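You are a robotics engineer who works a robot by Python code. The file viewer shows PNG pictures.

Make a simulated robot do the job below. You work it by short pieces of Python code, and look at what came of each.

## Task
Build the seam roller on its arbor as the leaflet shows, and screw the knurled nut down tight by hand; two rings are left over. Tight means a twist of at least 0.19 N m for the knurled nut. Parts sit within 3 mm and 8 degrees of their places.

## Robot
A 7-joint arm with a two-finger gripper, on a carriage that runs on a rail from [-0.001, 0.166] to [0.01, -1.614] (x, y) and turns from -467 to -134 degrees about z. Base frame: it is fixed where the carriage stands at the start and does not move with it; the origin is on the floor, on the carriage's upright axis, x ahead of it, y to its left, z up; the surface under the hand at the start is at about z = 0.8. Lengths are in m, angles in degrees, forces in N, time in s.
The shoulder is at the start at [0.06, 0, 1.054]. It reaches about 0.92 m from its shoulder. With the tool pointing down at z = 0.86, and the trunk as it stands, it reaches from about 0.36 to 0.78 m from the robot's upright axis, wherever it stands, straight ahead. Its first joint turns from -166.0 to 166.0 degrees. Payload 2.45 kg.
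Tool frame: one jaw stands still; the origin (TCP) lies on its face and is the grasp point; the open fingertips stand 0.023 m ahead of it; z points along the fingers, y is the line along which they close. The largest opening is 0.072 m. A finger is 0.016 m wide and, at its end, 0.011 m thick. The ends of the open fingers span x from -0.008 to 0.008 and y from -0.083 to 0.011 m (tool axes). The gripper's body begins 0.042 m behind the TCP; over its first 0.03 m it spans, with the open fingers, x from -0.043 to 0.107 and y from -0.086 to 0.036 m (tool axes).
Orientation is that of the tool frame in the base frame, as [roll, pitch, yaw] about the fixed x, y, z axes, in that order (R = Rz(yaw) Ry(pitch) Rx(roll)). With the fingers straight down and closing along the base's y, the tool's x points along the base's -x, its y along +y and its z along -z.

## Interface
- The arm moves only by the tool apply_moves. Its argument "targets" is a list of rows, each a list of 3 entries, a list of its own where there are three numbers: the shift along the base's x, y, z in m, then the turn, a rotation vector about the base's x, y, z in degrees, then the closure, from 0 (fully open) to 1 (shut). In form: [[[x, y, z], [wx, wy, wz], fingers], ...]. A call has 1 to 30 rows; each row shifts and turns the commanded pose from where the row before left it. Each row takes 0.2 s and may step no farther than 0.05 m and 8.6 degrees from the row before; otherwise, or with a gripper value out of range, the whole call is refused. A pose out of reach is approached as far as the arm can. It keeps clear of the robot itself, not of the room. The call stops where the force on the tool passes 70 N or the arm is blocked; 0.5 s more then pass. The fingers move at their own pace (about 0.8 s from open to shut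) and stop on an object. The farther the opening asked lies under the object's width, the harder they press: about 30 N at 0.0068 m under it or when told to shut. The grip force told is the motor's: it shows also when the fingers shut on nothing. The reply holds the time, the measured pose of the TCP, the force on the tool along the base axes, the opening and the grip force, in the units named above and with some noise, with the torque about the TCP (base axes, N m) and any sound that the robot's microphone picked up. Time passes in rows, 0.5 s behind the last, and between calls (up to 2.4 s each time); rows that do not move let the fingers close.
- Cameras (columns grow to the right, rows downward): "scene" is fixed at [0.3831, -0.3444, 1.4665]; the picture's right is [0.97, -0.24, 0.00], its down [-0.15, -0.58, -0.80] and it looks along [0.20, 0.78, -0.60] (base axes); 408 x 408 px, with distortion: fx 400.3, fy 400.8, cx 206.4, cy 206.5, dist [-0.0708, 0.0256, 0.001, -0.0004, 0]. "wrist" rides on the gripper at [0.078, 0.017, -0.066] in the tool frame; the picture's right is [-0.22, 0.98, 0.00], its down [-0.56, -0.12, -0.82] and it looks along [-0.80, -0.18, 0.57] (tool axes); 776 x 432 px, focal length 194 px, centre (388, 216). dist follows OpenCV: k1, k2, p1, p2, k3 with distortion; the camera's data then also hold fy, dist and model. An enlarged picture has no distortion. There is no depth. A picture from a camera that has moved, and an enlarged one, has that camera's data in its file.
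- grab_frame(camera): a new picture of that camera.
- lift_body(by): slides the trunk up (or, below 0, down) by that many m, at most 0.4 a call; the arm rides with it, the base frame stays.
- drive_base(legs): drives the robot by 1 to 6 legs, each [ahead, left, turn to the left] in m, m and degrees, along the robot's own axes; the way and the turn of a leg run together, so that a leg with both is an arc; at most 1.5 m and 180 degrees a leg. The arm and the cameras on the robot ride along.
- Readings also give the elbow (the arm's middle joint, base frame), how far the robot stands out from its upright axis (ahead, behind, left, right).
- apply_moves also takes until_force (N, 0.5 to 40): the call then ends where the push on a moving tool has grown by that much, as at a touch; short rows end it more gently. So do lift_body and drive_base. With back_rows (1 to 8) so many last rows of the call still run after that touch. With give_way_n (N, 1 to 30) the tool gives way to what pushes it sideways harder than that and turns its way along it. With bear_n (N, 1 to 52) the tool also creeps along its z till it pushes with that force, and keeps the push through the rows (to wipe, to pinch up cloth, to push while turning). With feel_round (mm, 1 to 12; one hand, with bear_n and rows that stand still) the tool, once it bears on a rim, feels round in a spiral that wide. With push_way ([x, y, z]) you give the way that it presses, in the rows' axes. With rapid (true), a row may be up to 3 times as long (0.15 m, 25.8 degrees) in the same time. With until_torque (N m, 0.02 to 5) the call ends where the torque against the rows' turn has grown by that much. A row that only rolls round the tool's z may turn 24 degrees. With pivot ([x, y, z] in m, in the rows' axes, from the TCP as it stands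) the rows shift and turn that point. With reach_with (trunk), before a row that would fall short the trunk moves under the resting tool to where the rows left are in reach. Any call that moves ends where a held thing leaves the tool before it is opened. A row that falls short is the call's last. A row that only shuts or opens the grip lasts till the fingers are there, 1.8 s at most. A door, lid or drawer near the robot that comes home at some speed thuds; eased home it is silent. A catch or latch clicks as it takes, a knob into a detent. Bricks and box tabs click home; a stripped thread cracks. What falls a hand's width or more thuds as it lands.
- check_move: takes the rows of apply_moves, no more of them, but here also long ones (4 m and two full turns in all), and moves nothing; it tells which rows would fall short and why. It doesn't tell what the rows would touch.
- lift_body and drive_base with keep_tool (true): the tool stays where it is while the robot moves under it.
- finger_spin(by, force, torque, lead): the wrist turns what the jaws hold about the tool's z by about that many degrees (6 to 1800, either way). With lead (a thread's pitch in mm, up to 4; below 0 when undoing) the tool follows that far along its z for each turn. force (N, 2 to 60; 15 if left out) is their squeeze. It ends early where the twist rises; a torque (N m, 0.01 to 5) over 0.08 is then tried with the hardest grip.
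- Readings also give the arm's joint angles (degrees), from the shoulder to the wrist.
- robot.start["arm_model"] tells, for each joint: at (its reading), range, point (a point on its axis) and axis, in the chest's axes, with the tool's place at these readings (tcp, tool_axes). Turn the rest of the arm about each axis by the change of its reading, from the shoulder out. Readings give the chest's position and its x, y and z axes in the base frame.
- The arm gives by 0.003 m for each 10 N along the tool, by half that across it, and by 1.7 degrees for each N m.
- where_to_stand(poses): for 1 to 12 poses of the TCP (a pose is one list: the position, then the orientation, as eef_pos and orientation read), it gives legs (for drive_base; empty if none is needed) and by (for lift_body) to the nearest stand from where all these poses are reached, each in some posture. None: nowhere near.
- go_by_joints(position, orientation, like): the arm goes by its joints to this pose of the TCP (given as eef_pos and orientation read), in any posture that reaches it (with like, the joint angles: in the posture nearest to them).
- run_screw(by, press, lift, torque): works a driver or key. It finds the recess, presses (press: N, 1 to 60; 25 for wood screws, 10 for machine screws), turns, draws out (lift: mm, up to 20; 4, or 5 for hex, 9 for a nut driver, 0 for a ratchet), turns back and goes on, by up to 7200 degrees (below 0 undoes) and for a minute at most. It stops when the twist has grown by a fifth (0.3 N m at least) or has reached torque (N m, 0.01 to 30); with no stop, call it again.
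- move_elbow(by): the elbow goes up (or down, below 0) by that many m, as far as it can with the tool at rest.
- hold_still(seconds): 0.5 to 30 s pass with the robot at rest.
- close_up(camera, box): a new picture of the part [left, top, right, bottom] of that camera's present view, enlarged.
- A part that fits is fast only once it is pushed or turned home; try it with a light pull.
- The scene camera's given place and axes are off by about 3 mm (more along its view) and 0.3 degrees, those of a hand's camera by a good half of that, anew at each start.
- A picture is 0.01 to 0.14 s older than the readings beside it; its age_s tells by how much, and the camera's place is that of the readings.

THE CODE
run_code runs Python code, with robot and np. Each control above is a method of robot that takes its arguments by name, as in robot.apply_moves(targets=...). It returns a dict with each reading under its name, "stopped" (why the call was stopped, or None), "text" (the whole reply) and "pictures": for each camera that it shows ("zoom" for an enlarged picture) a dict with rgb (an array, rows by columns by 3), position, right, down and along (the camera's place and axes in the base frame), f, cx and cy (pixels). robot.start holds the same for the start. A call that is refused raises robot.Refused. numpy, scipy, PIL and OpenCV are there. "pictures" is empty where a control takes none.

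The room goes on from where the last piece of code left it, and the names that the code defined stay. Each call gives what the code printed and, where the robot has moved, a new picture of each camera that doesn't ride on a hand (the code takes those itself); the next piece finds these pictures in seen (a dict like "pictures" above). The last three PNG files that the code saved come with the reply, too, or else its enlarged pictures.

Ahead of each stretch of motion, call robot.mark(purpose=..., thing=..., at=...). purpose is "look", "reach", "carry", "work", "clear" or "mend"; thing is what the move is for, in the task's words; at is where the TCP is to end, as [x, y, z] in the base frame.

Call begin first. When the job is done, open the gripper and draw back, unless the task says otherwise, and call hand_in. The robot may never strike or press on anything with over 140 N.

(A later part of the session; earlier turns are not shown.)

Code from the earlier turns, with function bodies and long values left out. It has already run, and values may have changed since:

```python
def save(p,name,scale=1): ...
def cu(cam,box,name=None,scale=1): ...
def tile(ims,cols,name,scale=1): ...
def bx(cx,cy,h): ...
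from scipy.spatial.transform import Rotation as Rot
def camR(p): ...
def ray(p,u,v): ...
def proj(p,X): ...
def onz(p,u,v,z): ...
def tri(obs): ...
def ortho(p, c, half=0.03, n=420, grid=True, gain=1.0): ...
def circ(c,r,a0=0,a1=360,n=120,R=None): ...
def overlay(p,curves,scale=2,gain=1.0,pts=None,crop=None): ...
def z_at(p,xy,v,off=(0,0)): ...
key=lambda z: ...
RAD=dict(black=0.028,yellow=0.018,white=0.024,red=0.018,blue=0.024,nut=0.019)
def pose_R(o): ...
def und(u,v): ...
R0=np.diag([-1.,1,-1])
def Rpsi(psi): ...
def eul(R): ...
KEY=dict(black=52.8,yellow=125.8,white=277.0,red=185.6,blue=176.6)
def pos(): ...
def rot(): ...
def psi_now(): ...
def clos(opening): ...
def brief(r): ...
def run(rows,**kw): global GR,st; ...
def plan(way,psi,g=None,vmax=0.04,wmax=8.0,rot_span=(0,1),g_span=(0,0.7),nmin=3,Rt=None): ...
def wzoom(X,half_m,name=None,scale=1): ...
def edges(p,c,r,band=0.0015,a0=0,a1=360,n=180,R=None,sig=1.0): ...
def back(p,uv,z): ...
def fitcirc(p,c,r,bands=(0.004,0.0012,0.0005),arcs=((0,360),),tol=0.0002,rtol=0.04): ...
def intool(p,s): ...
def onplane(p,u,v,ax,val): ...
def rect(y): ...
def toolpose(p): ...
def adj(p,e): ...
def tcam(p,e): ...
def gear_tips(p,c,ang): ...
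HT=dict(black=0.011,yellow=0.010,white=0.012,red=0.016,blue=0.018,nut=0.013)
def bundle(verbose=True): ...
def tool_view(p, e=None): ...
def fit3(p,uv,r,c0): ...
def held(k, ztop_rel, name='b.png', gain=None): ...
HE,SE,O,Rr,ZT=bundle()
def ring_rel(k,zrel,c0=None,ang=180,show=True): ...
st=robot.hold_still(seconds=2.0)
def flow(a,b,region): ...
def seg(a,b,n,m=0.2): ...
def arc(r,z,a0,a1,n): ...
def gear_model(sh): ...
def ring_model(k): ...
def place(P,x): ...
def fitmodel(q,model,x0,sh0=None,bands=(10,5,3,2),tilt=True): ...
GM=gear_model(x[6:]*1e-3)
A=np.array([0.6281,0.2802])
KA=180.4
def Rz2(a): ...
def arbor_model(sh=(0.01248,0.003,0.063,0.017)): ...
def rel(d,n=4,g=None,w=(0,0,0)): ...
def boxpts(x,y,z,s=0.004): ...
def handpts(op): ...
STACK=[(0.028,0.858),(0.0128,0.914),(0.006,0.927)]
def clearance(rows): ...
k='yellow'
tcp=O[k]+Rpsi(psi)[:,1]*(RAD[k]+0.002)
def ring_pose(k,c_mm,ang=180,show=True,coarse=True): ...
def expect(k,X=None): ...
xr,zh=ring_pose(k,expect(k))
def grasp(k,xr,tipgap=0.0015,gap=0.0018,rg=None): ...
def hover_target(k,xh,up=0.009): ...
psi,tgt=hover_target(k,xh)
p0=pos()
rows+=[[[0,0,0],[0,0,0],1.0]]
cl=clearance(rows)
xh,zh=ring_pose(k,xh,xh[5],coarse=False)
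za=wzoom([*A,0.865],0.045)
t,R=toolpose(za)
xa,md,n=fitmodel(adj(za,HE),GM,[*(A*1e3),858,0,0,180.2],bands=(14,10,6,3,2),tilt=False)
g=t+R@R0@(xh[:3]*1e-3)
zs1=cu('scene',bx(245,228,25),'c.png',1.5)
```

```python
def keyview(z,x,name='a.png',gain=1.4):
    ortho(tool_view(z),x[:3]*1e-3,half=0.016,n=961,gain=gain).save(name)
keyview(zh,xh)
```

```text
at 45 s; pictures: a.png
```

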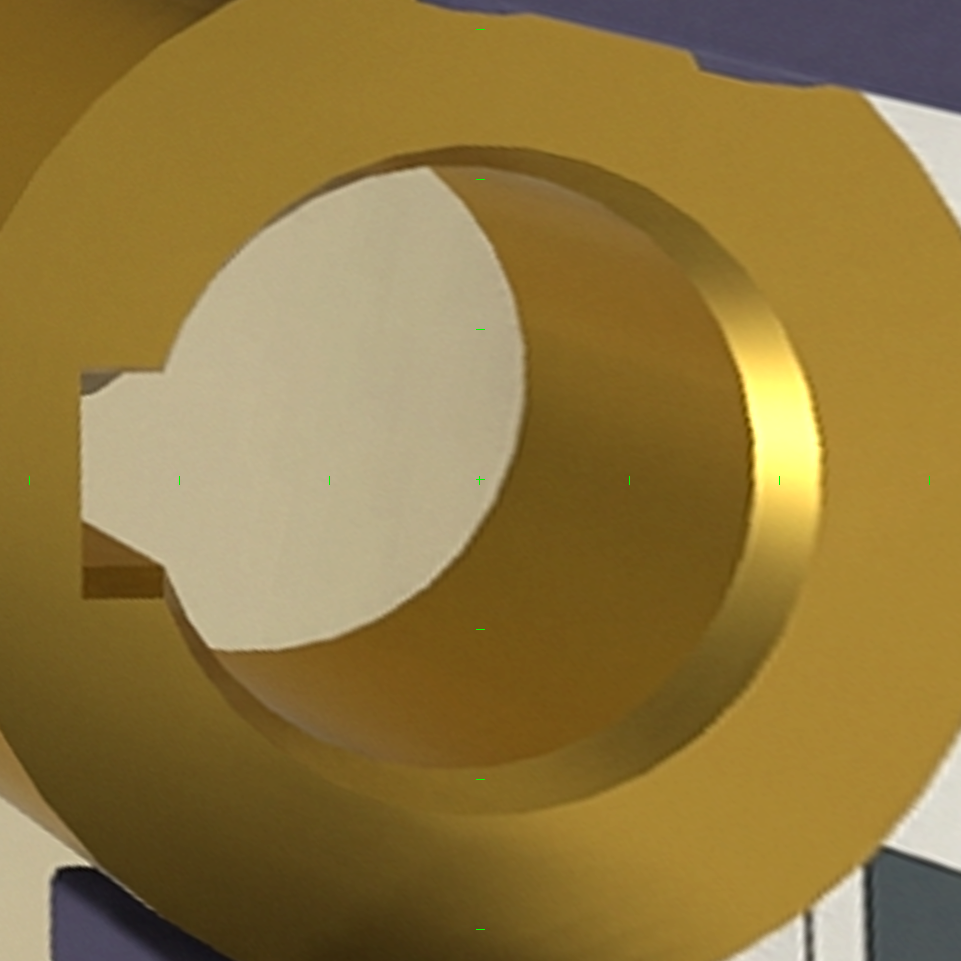

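```python
def insert(dxy,dpsi,to_shaft,total,force=9):
    # to_shaft: distance till the ring's bottom meets the shaft's end
    a=to_shaft-0.003; rows=[]
    for f in (0.15,0.25,0.25,0.2,0.15): rows.append([[dxy[0]*f,dxy[1]*f,-a*f],[0,0,dpsi*f],1])
    b=min(0.012,total-a); n=int(np.ceil(b/0.002)); rows+=[[[0,0,-b/n],[0,0,0],1]]*n
    c=total-a-b
    if c>0.005:
        n=int(np.ceil((c-0.002)/0.0048)); rows+=[[[0,0,-(c-0.002)/n],[0,0,0],1]]*n+[[[0,0,-0.002],[0,0,0],1]]
    elif c>1e-5:
        n=int(np.ceil(c/0.002)); rows+=[[[0,0,-c/n],[0,0,0],1]]*n
    return run(rows,until_force=force)
insert([0.0007,0.0],0.95,0.023,0.0748)
zh=cu('wrist',[255,110,460,285]); overlay(zh,[],1.6,1.6).save('b.png')
print(fitmodel(tool_view(zh),ring_model(k),xh,bands=(5,3,2)))
print(fitmodel(tool_view(zh),GM,[0,-17.2,-28,0,0,180.2],tilt=False))
zs1=cu('scene',bx(245,240,30),'a.png',2)
```

```text
t 49.6 pos [0.6286, 0.297, 0.8873] ori [-180.0, 0.1, 179.9] F [0.3, -0.5, -1.8] M [-0.03, 0.01, 0.0] open 0.0343 ff 29.8 stopped None
    joint angles: [-15.2, 50.7, -2.0, 86.7, -10.9, 49.6, -0.6]
    joints allow a turn about the tool's z of: [270.0, -200.0]
(array([ -0.0918, -17.2613, -14.4585,   0.5072,   0.0351, 180.3176]), 0.20043231686793028, 184)
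(array([  0.3268, -17.6704, -29.1777,   0.    ,  -0.    , 180.1982]), 0.2116091267065567, 197)
at 50 s; pictures: scene, b.png, a.png
```

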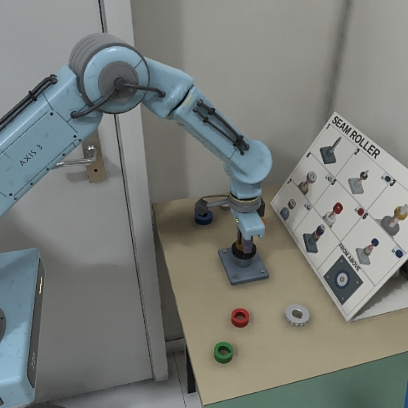

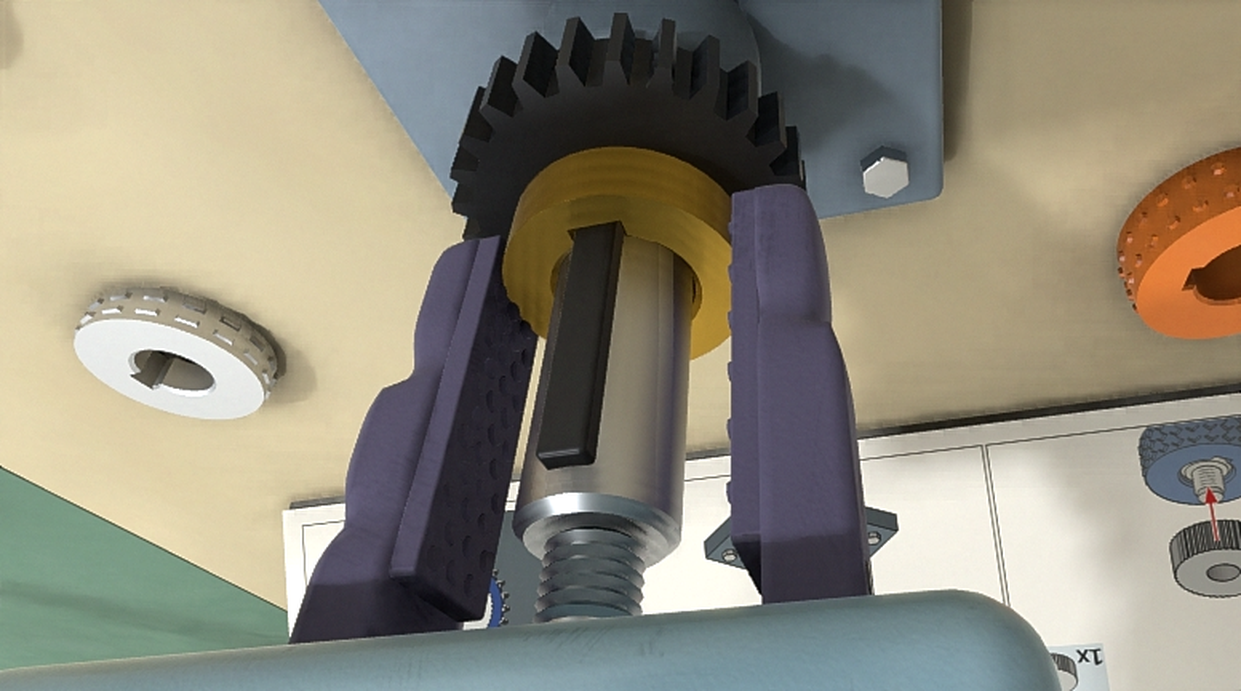

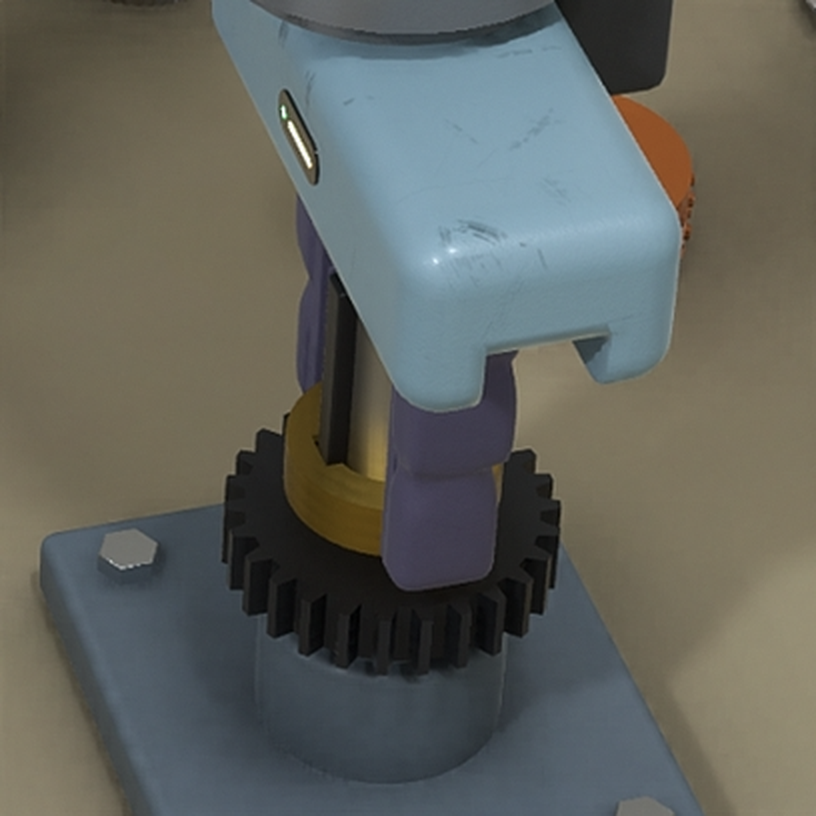

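```python
def release(op,thing,back=0.004):
    y=rot()[:,1].copy(); y[2]=0
    robot.mark(purpose='clear',thing=thing,at=[float(pos()[0]+y[0]*back),float(pos()[1]+y[1]*back),0.962])
    run([[[0,0,0],[0,0,0],clos(op)],[y*back/2,[0,0,0],clos(op)],[y*back/2+[0,0,0.002],[0,0,0],clos(op)]])
release(0.060,'yellow spacer ring')
zh=cu('wrist',[255,110,460,285])
a=fitmodel(tool_view(zh),ring_model(k),[0,-21.5,-21.2,0,0,180.2],bands=(14,8,5,3,2),tilt=False); b=fitmodel(tool_view(zh),GM,[0,-21.5,-31.2,0,0,180.2],tilt=False); print(a,b)
STACK.append((0.018,0.868))
k='white'; psi=KEY[k]-180; tcp=O[k]+Rpsi(psi)[:,1]*(0.025+0.002); tcp[2]=0.848
p0=pos()
rows=plan([[p0[0],p0[1],0.935],[p0[0]+0.001,p0[1]-0.006,0.962],[p0[0]+0.009,p0[1]-0.06,0.968],[tcp[0]-0.008,tcp[1]+0.05,0.94],[tcp[0],tcp[1]+0.003,0.885],tcp],psi,clos(0.060),vmax=0.022,rot_span=(0.22,0.88))
rows+=[[[0,0,0],[0,0,0],rows[-1][2]]]
cl=clearance(rows[3:] if False else rows); print(len(rows),cl,robot.check_move(targets=rows)['text'])
assert cl['arbor']>0.002 and cl['leaf']>0.01
robot.mark(purpose='reach',thing='white wheel',at=[float(tcp[0]),float(tcp[1]),0.825])
run(rows)
xr,zh=ring_pose(k,expect(k))
zs1=cu('scene',bx(245,240,30),'a.png',1.5)
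```

```text
t 51.0 pos [0.6271, 0.3012, 0.8872] ori [-180.0, 0.1, 179.9] F [-0.2, 0.6, 0.3] M [-0.01, -0.01, 0.0] open 0.0598 ff 0.1 stopped None
    joint angles: [-15.6, 50.7, -2.1, 86.7, -10.8, 49.6, -0.1]
    joints allow a turn about the tool's z of: [270.0, -200.0]
(array([  1.3331, -21.7036, -19.0369,   0.    ,   0.    , 179.9896]), 0.19367742008381172, 223) (array([  2.6967, -22.9481, -33.4911,  -0.    ,  -0.    , 179.5908]), 0.7073944897049043, 161)
22 {'arbor': 0.003, 'leaf': 0.0476, 'wall': 0.2287, 'table': 0.025} every row is in reach
t 55.6 pos [0.6622, 0.1083, 0.8481] ori [179.7, -0.2, -83.4] F [0.1, 0.1, -0.5] M [0.0, 0.02, 0.0] open 0.0598 ff 0.1 stopped None
    joint angles: [15.3, 58.2, 18.7, 81.5, -36.8, 51.8, -98.5]
    joints allow a turn about the tool's z of: [360.0, -80.0]
white in tool [ -0.2575 -28.0555 -35.3254  -0.2741  -0.1554 180.5903] 0.17 275 base [0.6895 0.1104 0.8112] tool [0.6618 0.1077 0.8467]
at 56 s; pictures: scene, b.png, a.png
```

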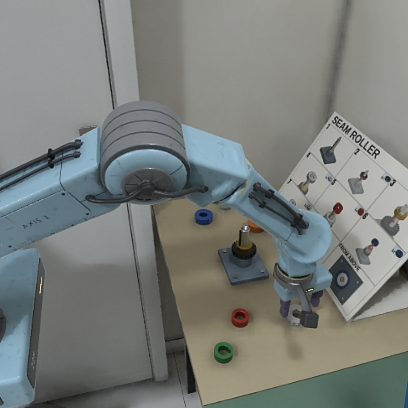

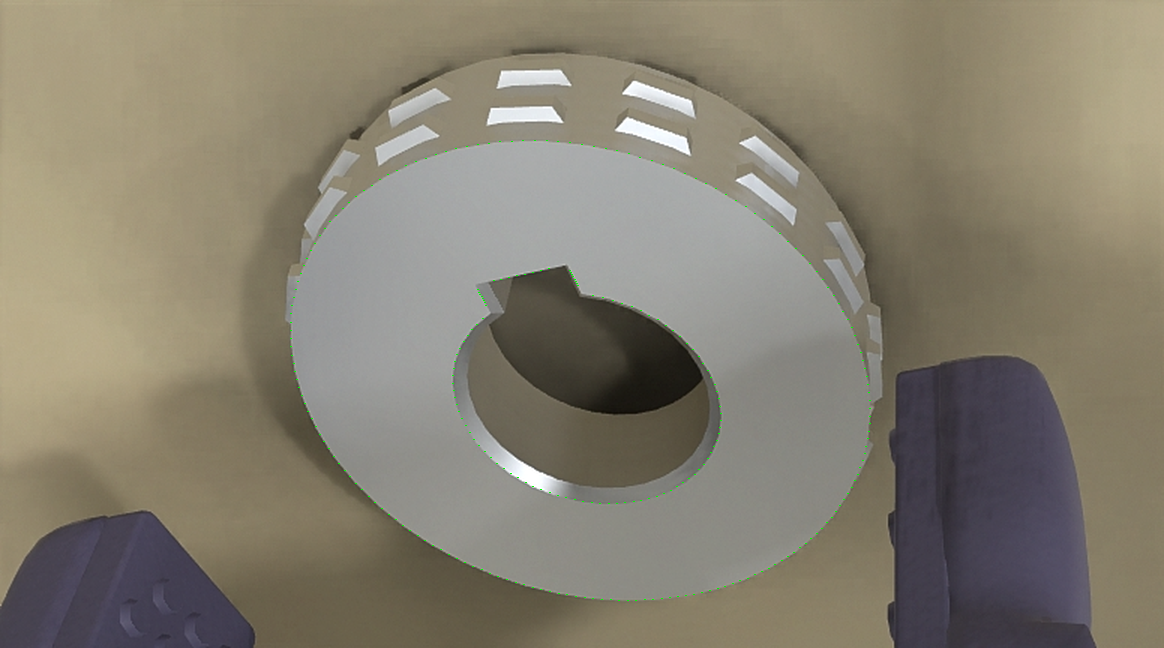

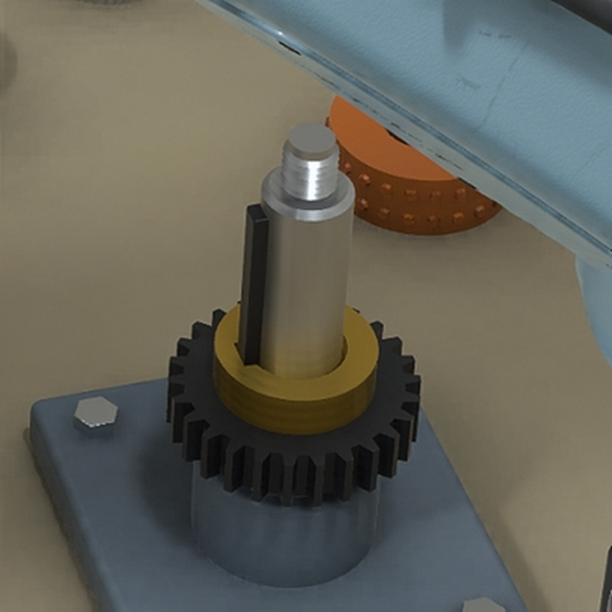

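```python
print('yellow top by scene',fitcirc(adj(zs1,SE),[*A,0.868],0.018,bands=(0.0015,0.0008,0.0004))[:2])
xh,zh=grasp(k,xr,tipgap=0.0016,gap=0.0012,rg=0.025)
keyview(zh,xh,gain=1.1)
```

```text
yellow top by scene (array([0.628 , 0.2801, 0.868 ]), np.float64(0.018029235343651934))
shift [ 0.0019 -0.     -0.0227]
t 57.9 pos [0.6652, 0.1081, 0.8246] ori [179.7, -0.2, -83.4] F [0.0, 0.2, 1.5] M [-0.03, 0.04, -0.01] open 0.0483 ff 29.5 stopped None
    joint angles: [14.9, 60.8, 18.2, 80.0, -37.0, 50.3, -97.8]
    joints allow a turn about the tool's z of: [350.0, -90.0]
white in tool [ -0.2658 -24.3035 -13.1778  -0.2539  -0.1411 180.3829] 0.18 258 base [0.6889 0.1096 0.8114] tool [0.6648 0.1071 0.8247]
at 58 s; pictures: scene, b.png, a.png
```

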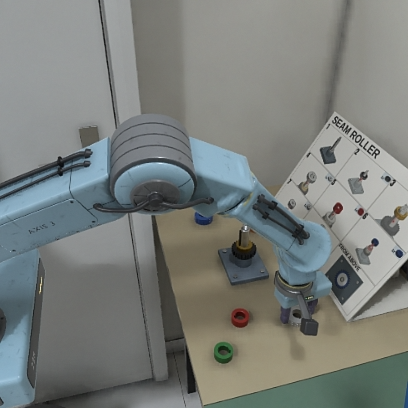

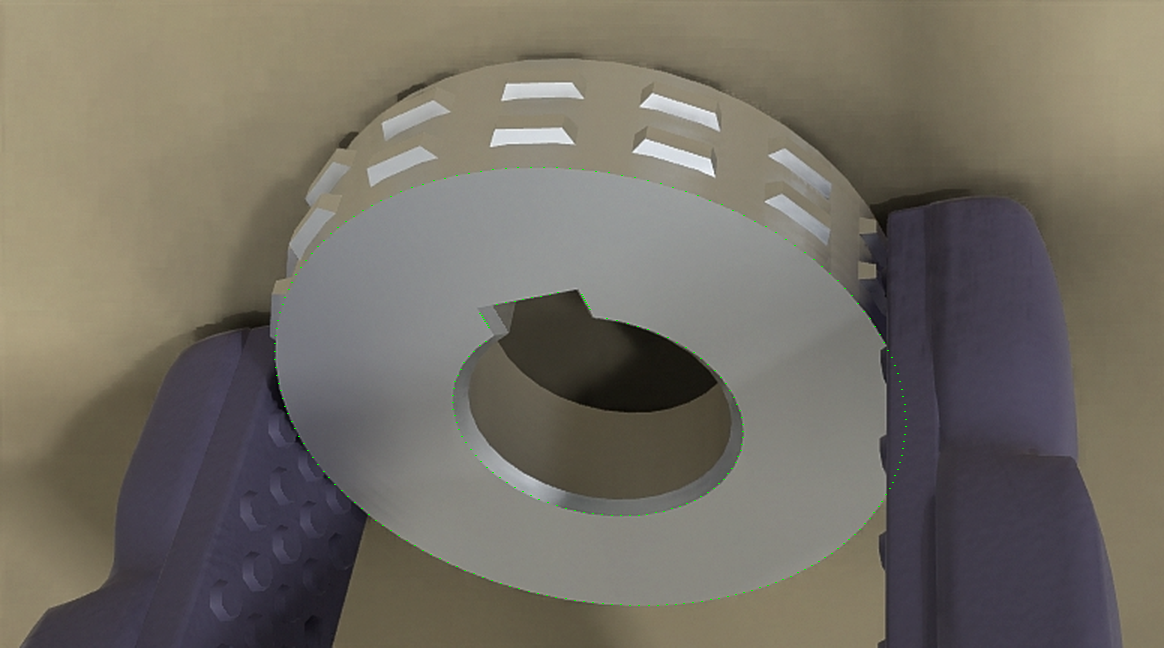

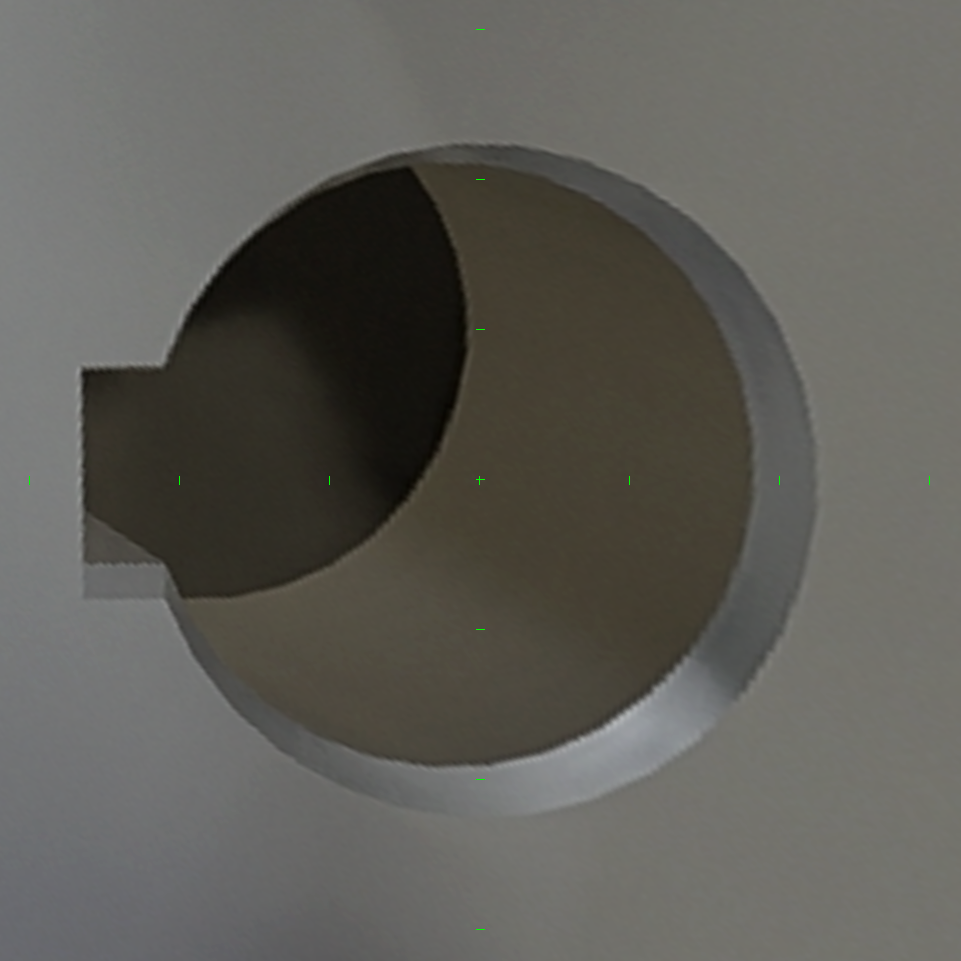

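```python
KA=180.25
def zturn(d): return Rot.from_euler('z',d,degrees=True).as_matrix()@rot()
def better_pos():
    t,R=toolpose(robot.grab_frame(camera='wrist')['pictures']['wrist']); st['eef_pos']=list((t+pos())/2)
better_pos()
psi,tgt=hover_target(k,xh); p0=pos()
rows=plan([[p0[0],p0[1]+0.002,0.865],[p0[0]-0.006,p0[1]+0.04,0.928],[tgt[0]+0.016,tgt[1]-0.085,0.964],[tgt[0]+0.003,tgt[1]-0.018,0.965],tgt],psi,1.0,vmax=0.0115,wmax=4.6,rot_span=(0.1,0.95),Rt=zturn(psi-96.9))
rows+=[[[0,0,0],[0,0,0],1.0]]
cl=clearance(rows); print(len(rows),tgt,psi,cl,robot.check_move(targets=rows)['text'])
assert cl['arbor']>0.008
robot.mark(purpose='carry',thing='white wheel',at=[float(tgt[0]),float(tgt[1]),0.894])
run(rows)
def over_arbor(k,xh,below,zb_,model):
    xh,zh=ring_pose(k,xh,xh[5],coarse=False)
    za=wzoom([*A,zb_+0.005],0.045); t,R=toolpose(za); q=adj(za,HE)
    if below=='black': c=np.array([*A,zb_])
    else: c=fitcirc(q,[*A,zb_],RAD[below],bands=(0.003,0.001,0.0005),arcs=((60,300),))[0]
    xa,md,n=fitmodel(q,model,[*(c*1e3),0,0,180.2],bands=(14,10,6,3,2) if below=='black' else (6,3,2),tilt=False); g=t+R@R0@(xh[:3]*1e-3)
    print(below,xa,md,n,'diff',g*1e3-xa[:3],'tool ori',eul(R))
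    overlay(q,[place(model[0],xa)],1.5,1.5).save('a.png')
    zs1=cu('scene',bx(245,228,25),'c.png',1.5); print('scene',fitcirc(adj(zs1,SE),[g[0],g[1],zb_+g[2]-xa[2]*1e-3],Rr[k])[:2])
    return xh,g*1e3-xa[:3],za
if st['stopped'] is None: xh,df,za=over_arbor(k,xh,'black',0.858,GM)
```

```text
30 [0.6284 0.3045 0.9608] -0.13288210445941218 {'arbor': 0.0115, 'leaf': 0.054, 'wall': 0.2256, 'table': 0.0027} every row is in reach
t 64.1 pos [0.6295, 0.3052, 0.9612] ori [179.8, 0.0, 179.9] F [0.1, 0.6, -0.6] M [0.01, -0.03, -0.01] open 0.0483 ff 29.7 stopped None
    joint angles: [-16.1, 44.5, -2.6, 84.3, -13.5, 59.8, -3.3]
    joints allow a turn about the tool's z of: [270.0, -200.0]
white in tool [ -0.2708 -24.2819 -13.1678  -0.2744  -0.1114 181.2343] 0.19 263 base [0.6293 0.2803 0.9476] tool [0.6296 0.3045 0.9609]
black [628.6875 279.8219 857.3888  -0.       0.     180.1395] 0.1993158787508383 286 diff [ 0.5939  0.4523 90.2496] tool ori [179.8235  -0.1237 179.8869]
scene (array([0.6285, 0.28  , 0.9482]), np.float64(0.024003597699671496))
at 64 s; pictures: scene, b.png, a.png, c.png
```

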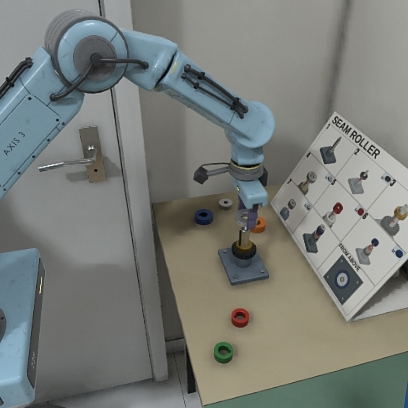

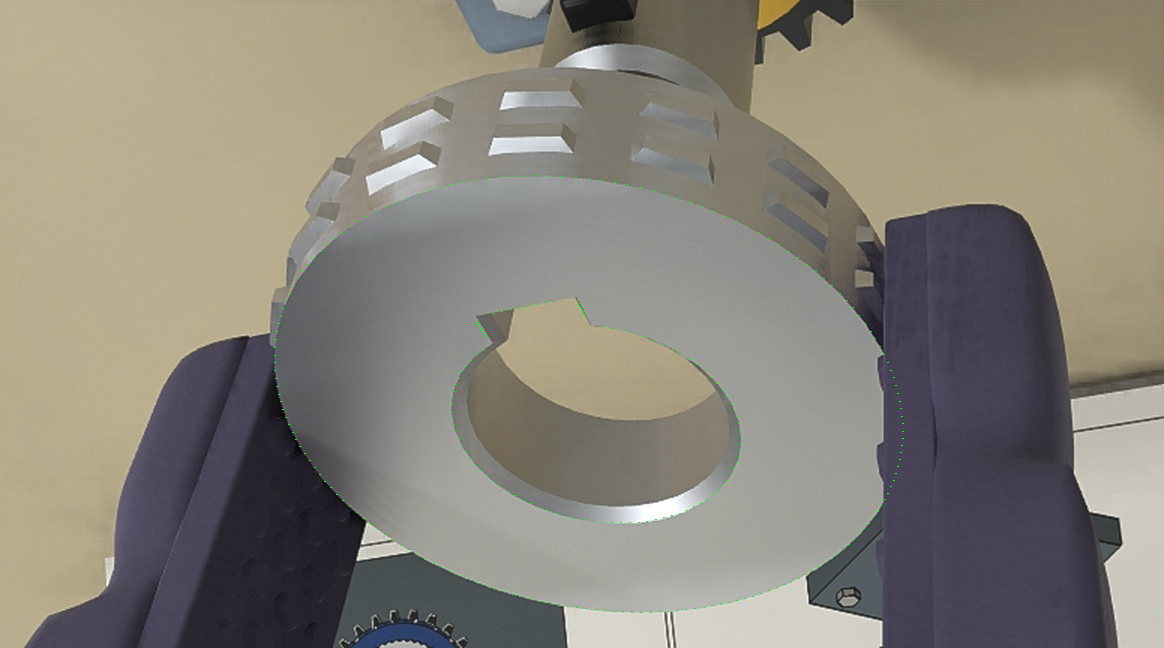

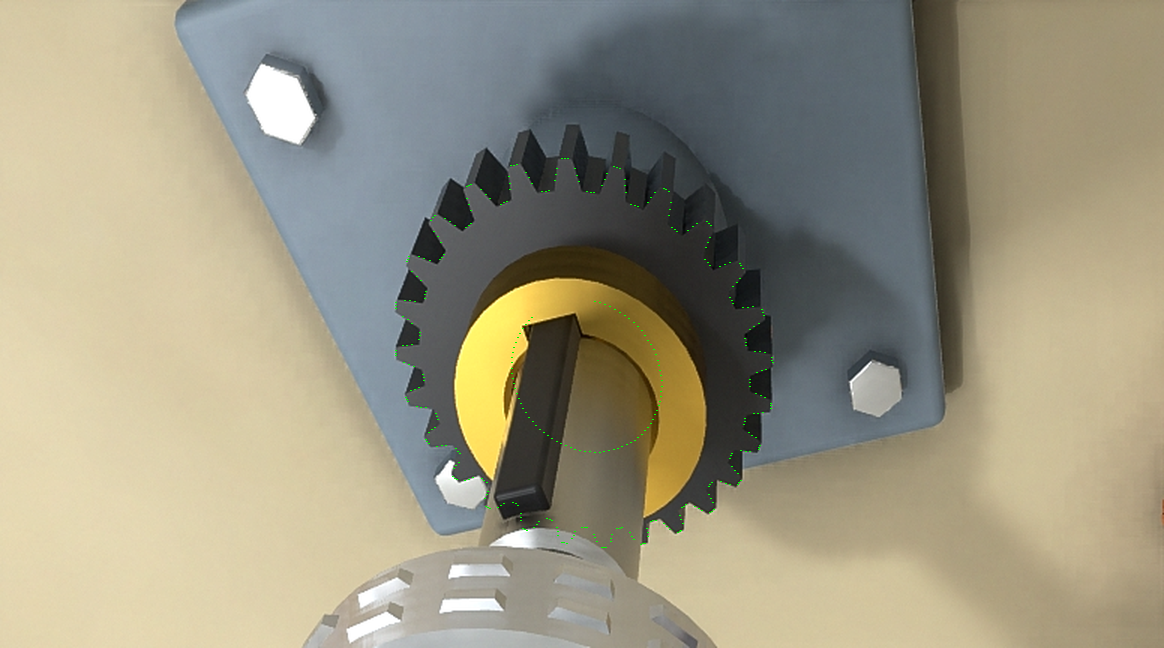

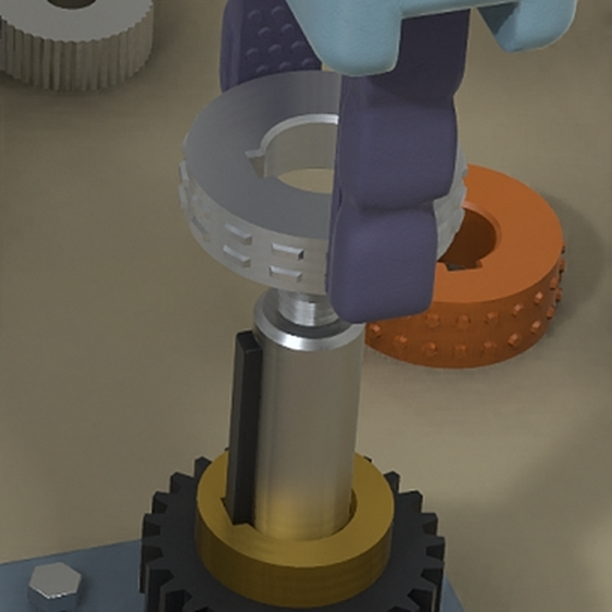

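```python
insert([-0.0003,-0.0003],0,0.02275,0.0693)
zh=cu('wrist',[245,110,450,285]); overlay(zh,[],1.6,1.4).save('b.png')
print(fitmodel(tool_view(zh),ring_model(k),xh,bands=(5,3,2)))
zs1=cu('scene',bx(245,240,30),'a.png',2)
```

```text
t 68.4 pos [0.629, 0.3043, 0.8942] ori [179.9, 0.0, -180.0] F [0.8, -1.0, -1.5] M [0.02, -0.02, 0.02] open 0.0483 ff 29.8 stopped None
    joint angles: [-15.9, 50.3, -2.2, 86.1, -10.8, 50.7, -0.7]
    joints allow a turn about the tool's z of: [270.0, -200.0]
(array([ -0.3043, -24.3719, -13.2107,  -0.3477,  -0.1762, 180.5997]), 0.18125768333277162, 208)
at 68 s; pictures: scene, b.png, a.png
```

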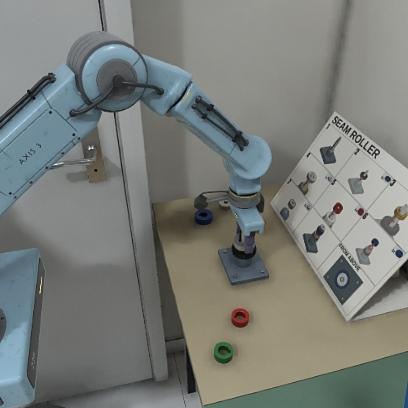

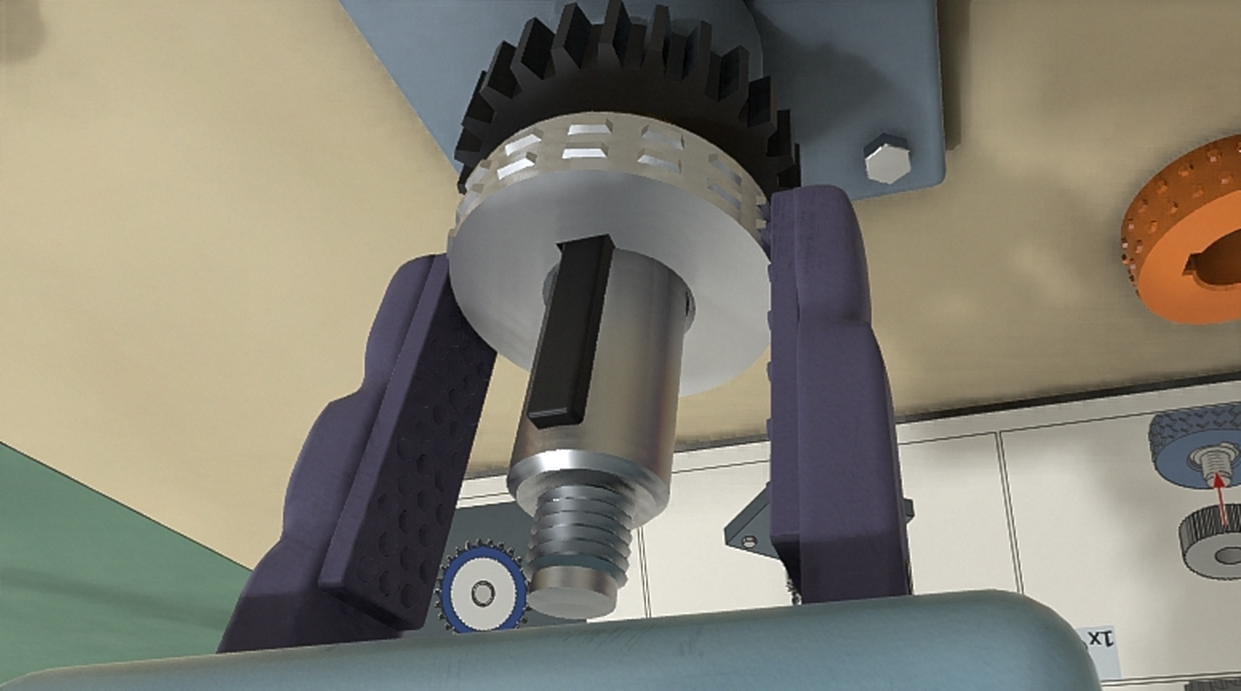

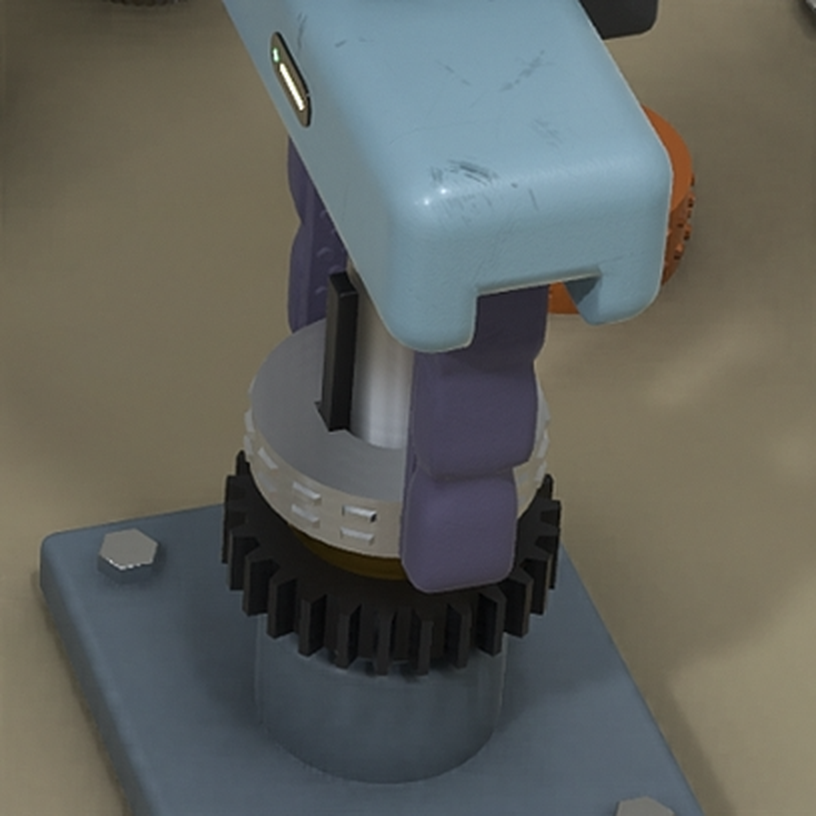

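```python
zthread2=cu('wrist',[305,215,375,275]); xw=xh.copy()
release(0.059,'white wheel')
STACK.append((0.025,0.880))
better_pos()
k='red'; psi=KEY[k]-180; tcp=O[k]+Rpsi(psi)[:,1]*(0.018+0.002); tcp[2]=0.851
p0=pos()
rows=plan([[p0[0],p0[1],0.935],[p0[0]-0.002,p0[1]-0.006,0.962],[p0[0]-0.02,p0[1]-0.055,0.966],[tcp[0]+0.014,tcp[1]+0.038,0.94],[tcp[0]+0.001,tcp[1]+0.002,0.888],tcp],psi,clos(0.047),vmax=0.022,rot_span=(0.22,0.88),g_span=(0.5,0.8),Rt=zturn(psi+0.1))
rows+=[[[0,0,0],[0,0,0],rows[-1][2]]]
cl=clearance(rows); print(len(rows),cl,robot.check_move(targets=rows)['text'])
assert cl['arbor']>0.001 and cl['leaf']>0.01
robot.mark(purpose='reach',thing='red spacer ring',at=[float(tcp[0]),float(tcp[1]),0.826])
run(rows)
xr,zh=ring_pose(k,expect(k))
zs1=cu('scene',bx(245,240,30),'a.png',1.5)
```

```text
t 69.6 pos [0.629, 0.3092, 0.895] ori [179.9, 0.0, -180.0] F [0.0, -0.3, -0.4] M [-0.02, 0.03, 0.0] open 0.059 ff 0.0 stopped None
    joint angles: [-16.3, 50.3, -2.2, 85.6, -10.9, 51.3, -0.5]
    joints allow a turn about the tool's z of: [270.0, -200.0]
19 {'arbor': 0.0038, 'leaf': 0.1585, 'wall': 0.2212, 'table': 0.0279} every row is in reach
t 73.6 pos [0.5724, 0.153, 0.8505] ori [180.0, 0.0, -174.8] F [0.4, -0.5, -0.3] M [0.01, -0.01, -0.02] open 0.0487 ff 0.0 stopped None
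    joint angles: [0.2, 47.6, -0.2, 104.1, -8.2, 32.8, -14.1]
    joints allow a turn about the tool's z of: [300.0, -200.0]
red in tool [  0.2343 -20.8297 -34.5276  -0.0149  -0.0093 181.9648] 0.19 266 base [0.5729 0.133  0.8157] tool [0.5709 0.1537 0.8502]
at 74 s; pictures: scene, b.png, a.png
```

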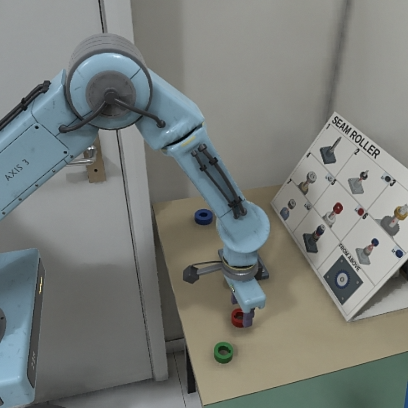

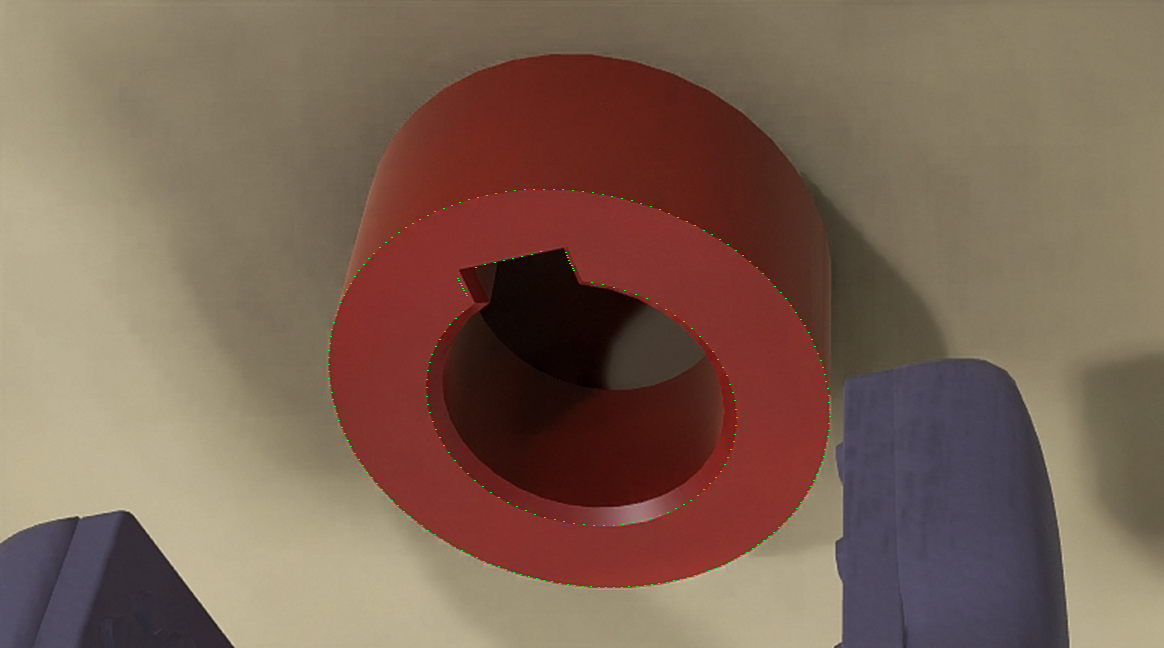

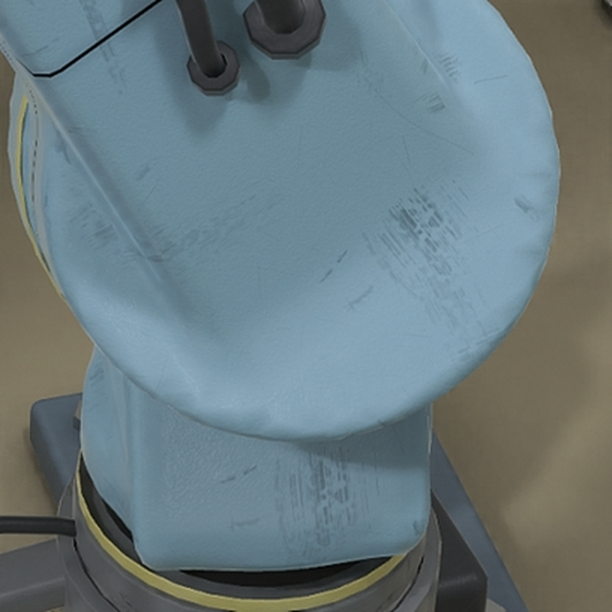

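```python
xr[5]=180.8
xh,zh=grasp(k,xr,tipgap=0.0028,gap=0.0012)
keyview(zh,xh,gain=1.6)
```

```text
shift [ 0.0004 -0.0016 -0.0247]
t 75.7 pos [0.571, 0.1505, 0.8267] ori [180.0, -0.1, -174.7] F [-0.1, 0.0, 0.1] M [0.04, 0.0, -0.01] open 0.0341 ff 30.3 stopped None
    joint angles: [0.6, 50.4, -0.1, 103.9, -7.6, 29.9, -13.6]
    joints allow a turn about the tool's z of: [270.0, -200.0]
red in tool [  0.4242 -17.1432  -9.9088   0.057    0.0198 181.6023] 0.2 231 base [0.573  0.133  0.8165] tool [0.571  0.1501 0.8265]
at 76 s; pictures: scene, b.png, a.png
```

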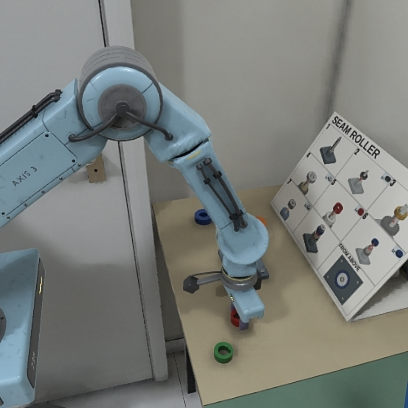

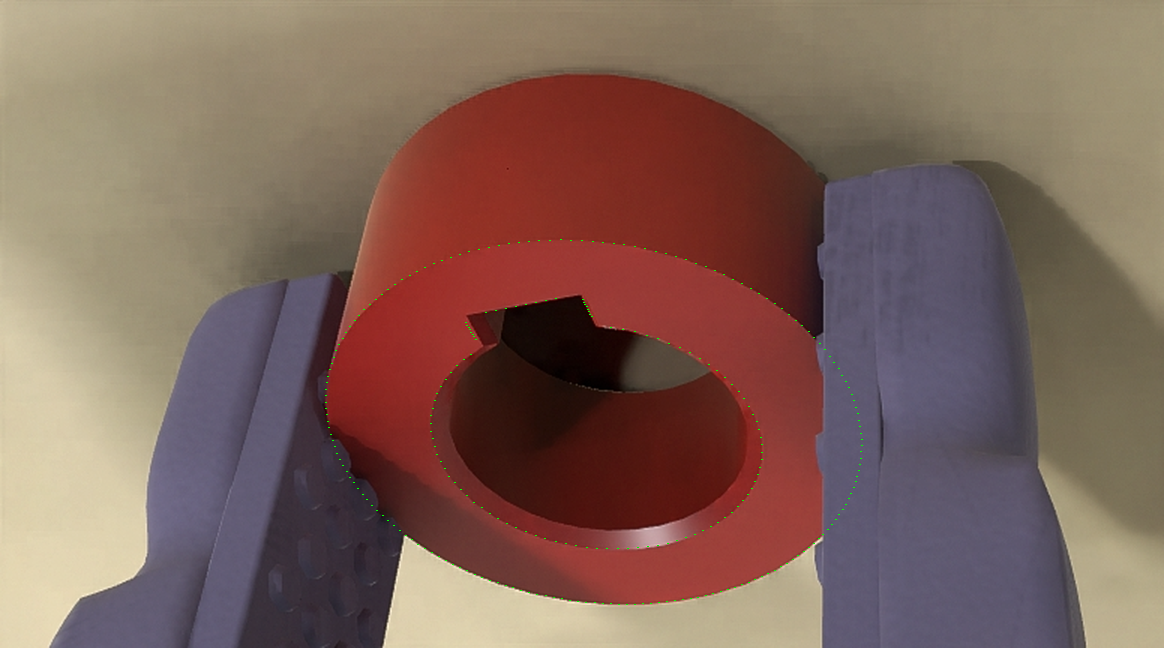

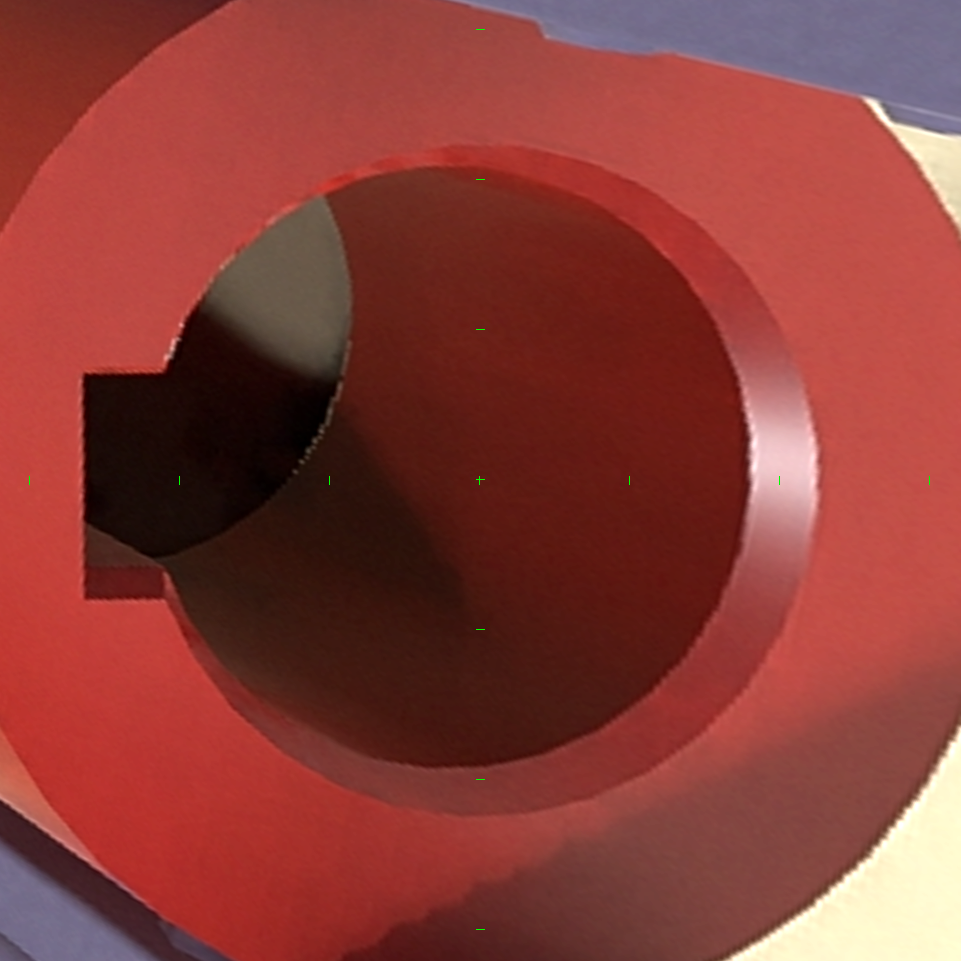

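```python
xh[5]=180.5
better_pos()
psi,tgt=hover_target(k,xh); p0=pos()
rows=plan([[p0[0],p0[1]+0.002,0.868],[p0[0]+0.011,p0[1]+0.028,0.93],[tgt[0]-0.03,tgt[1]-0.075,0.965],[tgt[0]-0.007,tgt[1]-0.018,0.966],tgt],psi,1.0,vmax=0.012,wmax=4.6,rot_span=(0.1,0.95),Rt=zturn(psi-5.5))
rows+=[[[0,0,0],[0,0,0],1.0]]
cl=clearance(rows); print(len(rows),tgt,psi,cl,robot.check_move(targets=rows)['text'])
assert cl['arbor']>0.008
robot.mark(purpose='carry',thing='red spacer ring',at=[float(tgt[0]),float(tgt[1]),0.906])
run(rows)
if st['stopped'] is None: xh,df,za=over_arbor(k,xh,'white',0.880,ring_model('white'))
```

```text
26 [0.6278 0.2973 0.9615] -0.25 {'arbor': 0.0115, 'leaf': 0.1742, 'wall': 0.2323, 'table': 0.0048} every row is in reach
t 81.2 pos [0.6279, 0.2992, 0.9614] ori [-179.8, 0.0, 179.9] F [0.2, -0.4, -0.8] M [0.0, 0.01, 0.02] open 0.0341 ff 29.9 stopped None
    joint angles: [-15.8, 44.4, -2.6, 84.7, -13.9, 59.6, -3.4]
    joints allow a turn about the tool's z of: [270.0, -200.0]
red in tool [  0.4517 -17.148   -9.9425   0.0256   0.0223 181.3398] 0.19 232 base [0.6285 0.2834 0.9513] tool [0.6281 0.3005 0.9612]
white [627.9147 280.5329 880.228   -0.       0.     180.3924] 0.19128317040923326 225 diff [ 0.612   2.8322 71.1038] tool ori [-179.8828   -0.2169  179.9316]
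scene (array([0.6283, 0.2831, 0.9511]), np.float64(0.018014640650196118))
at 81 s; pictures: scene, b.png, a.png, c.png
```

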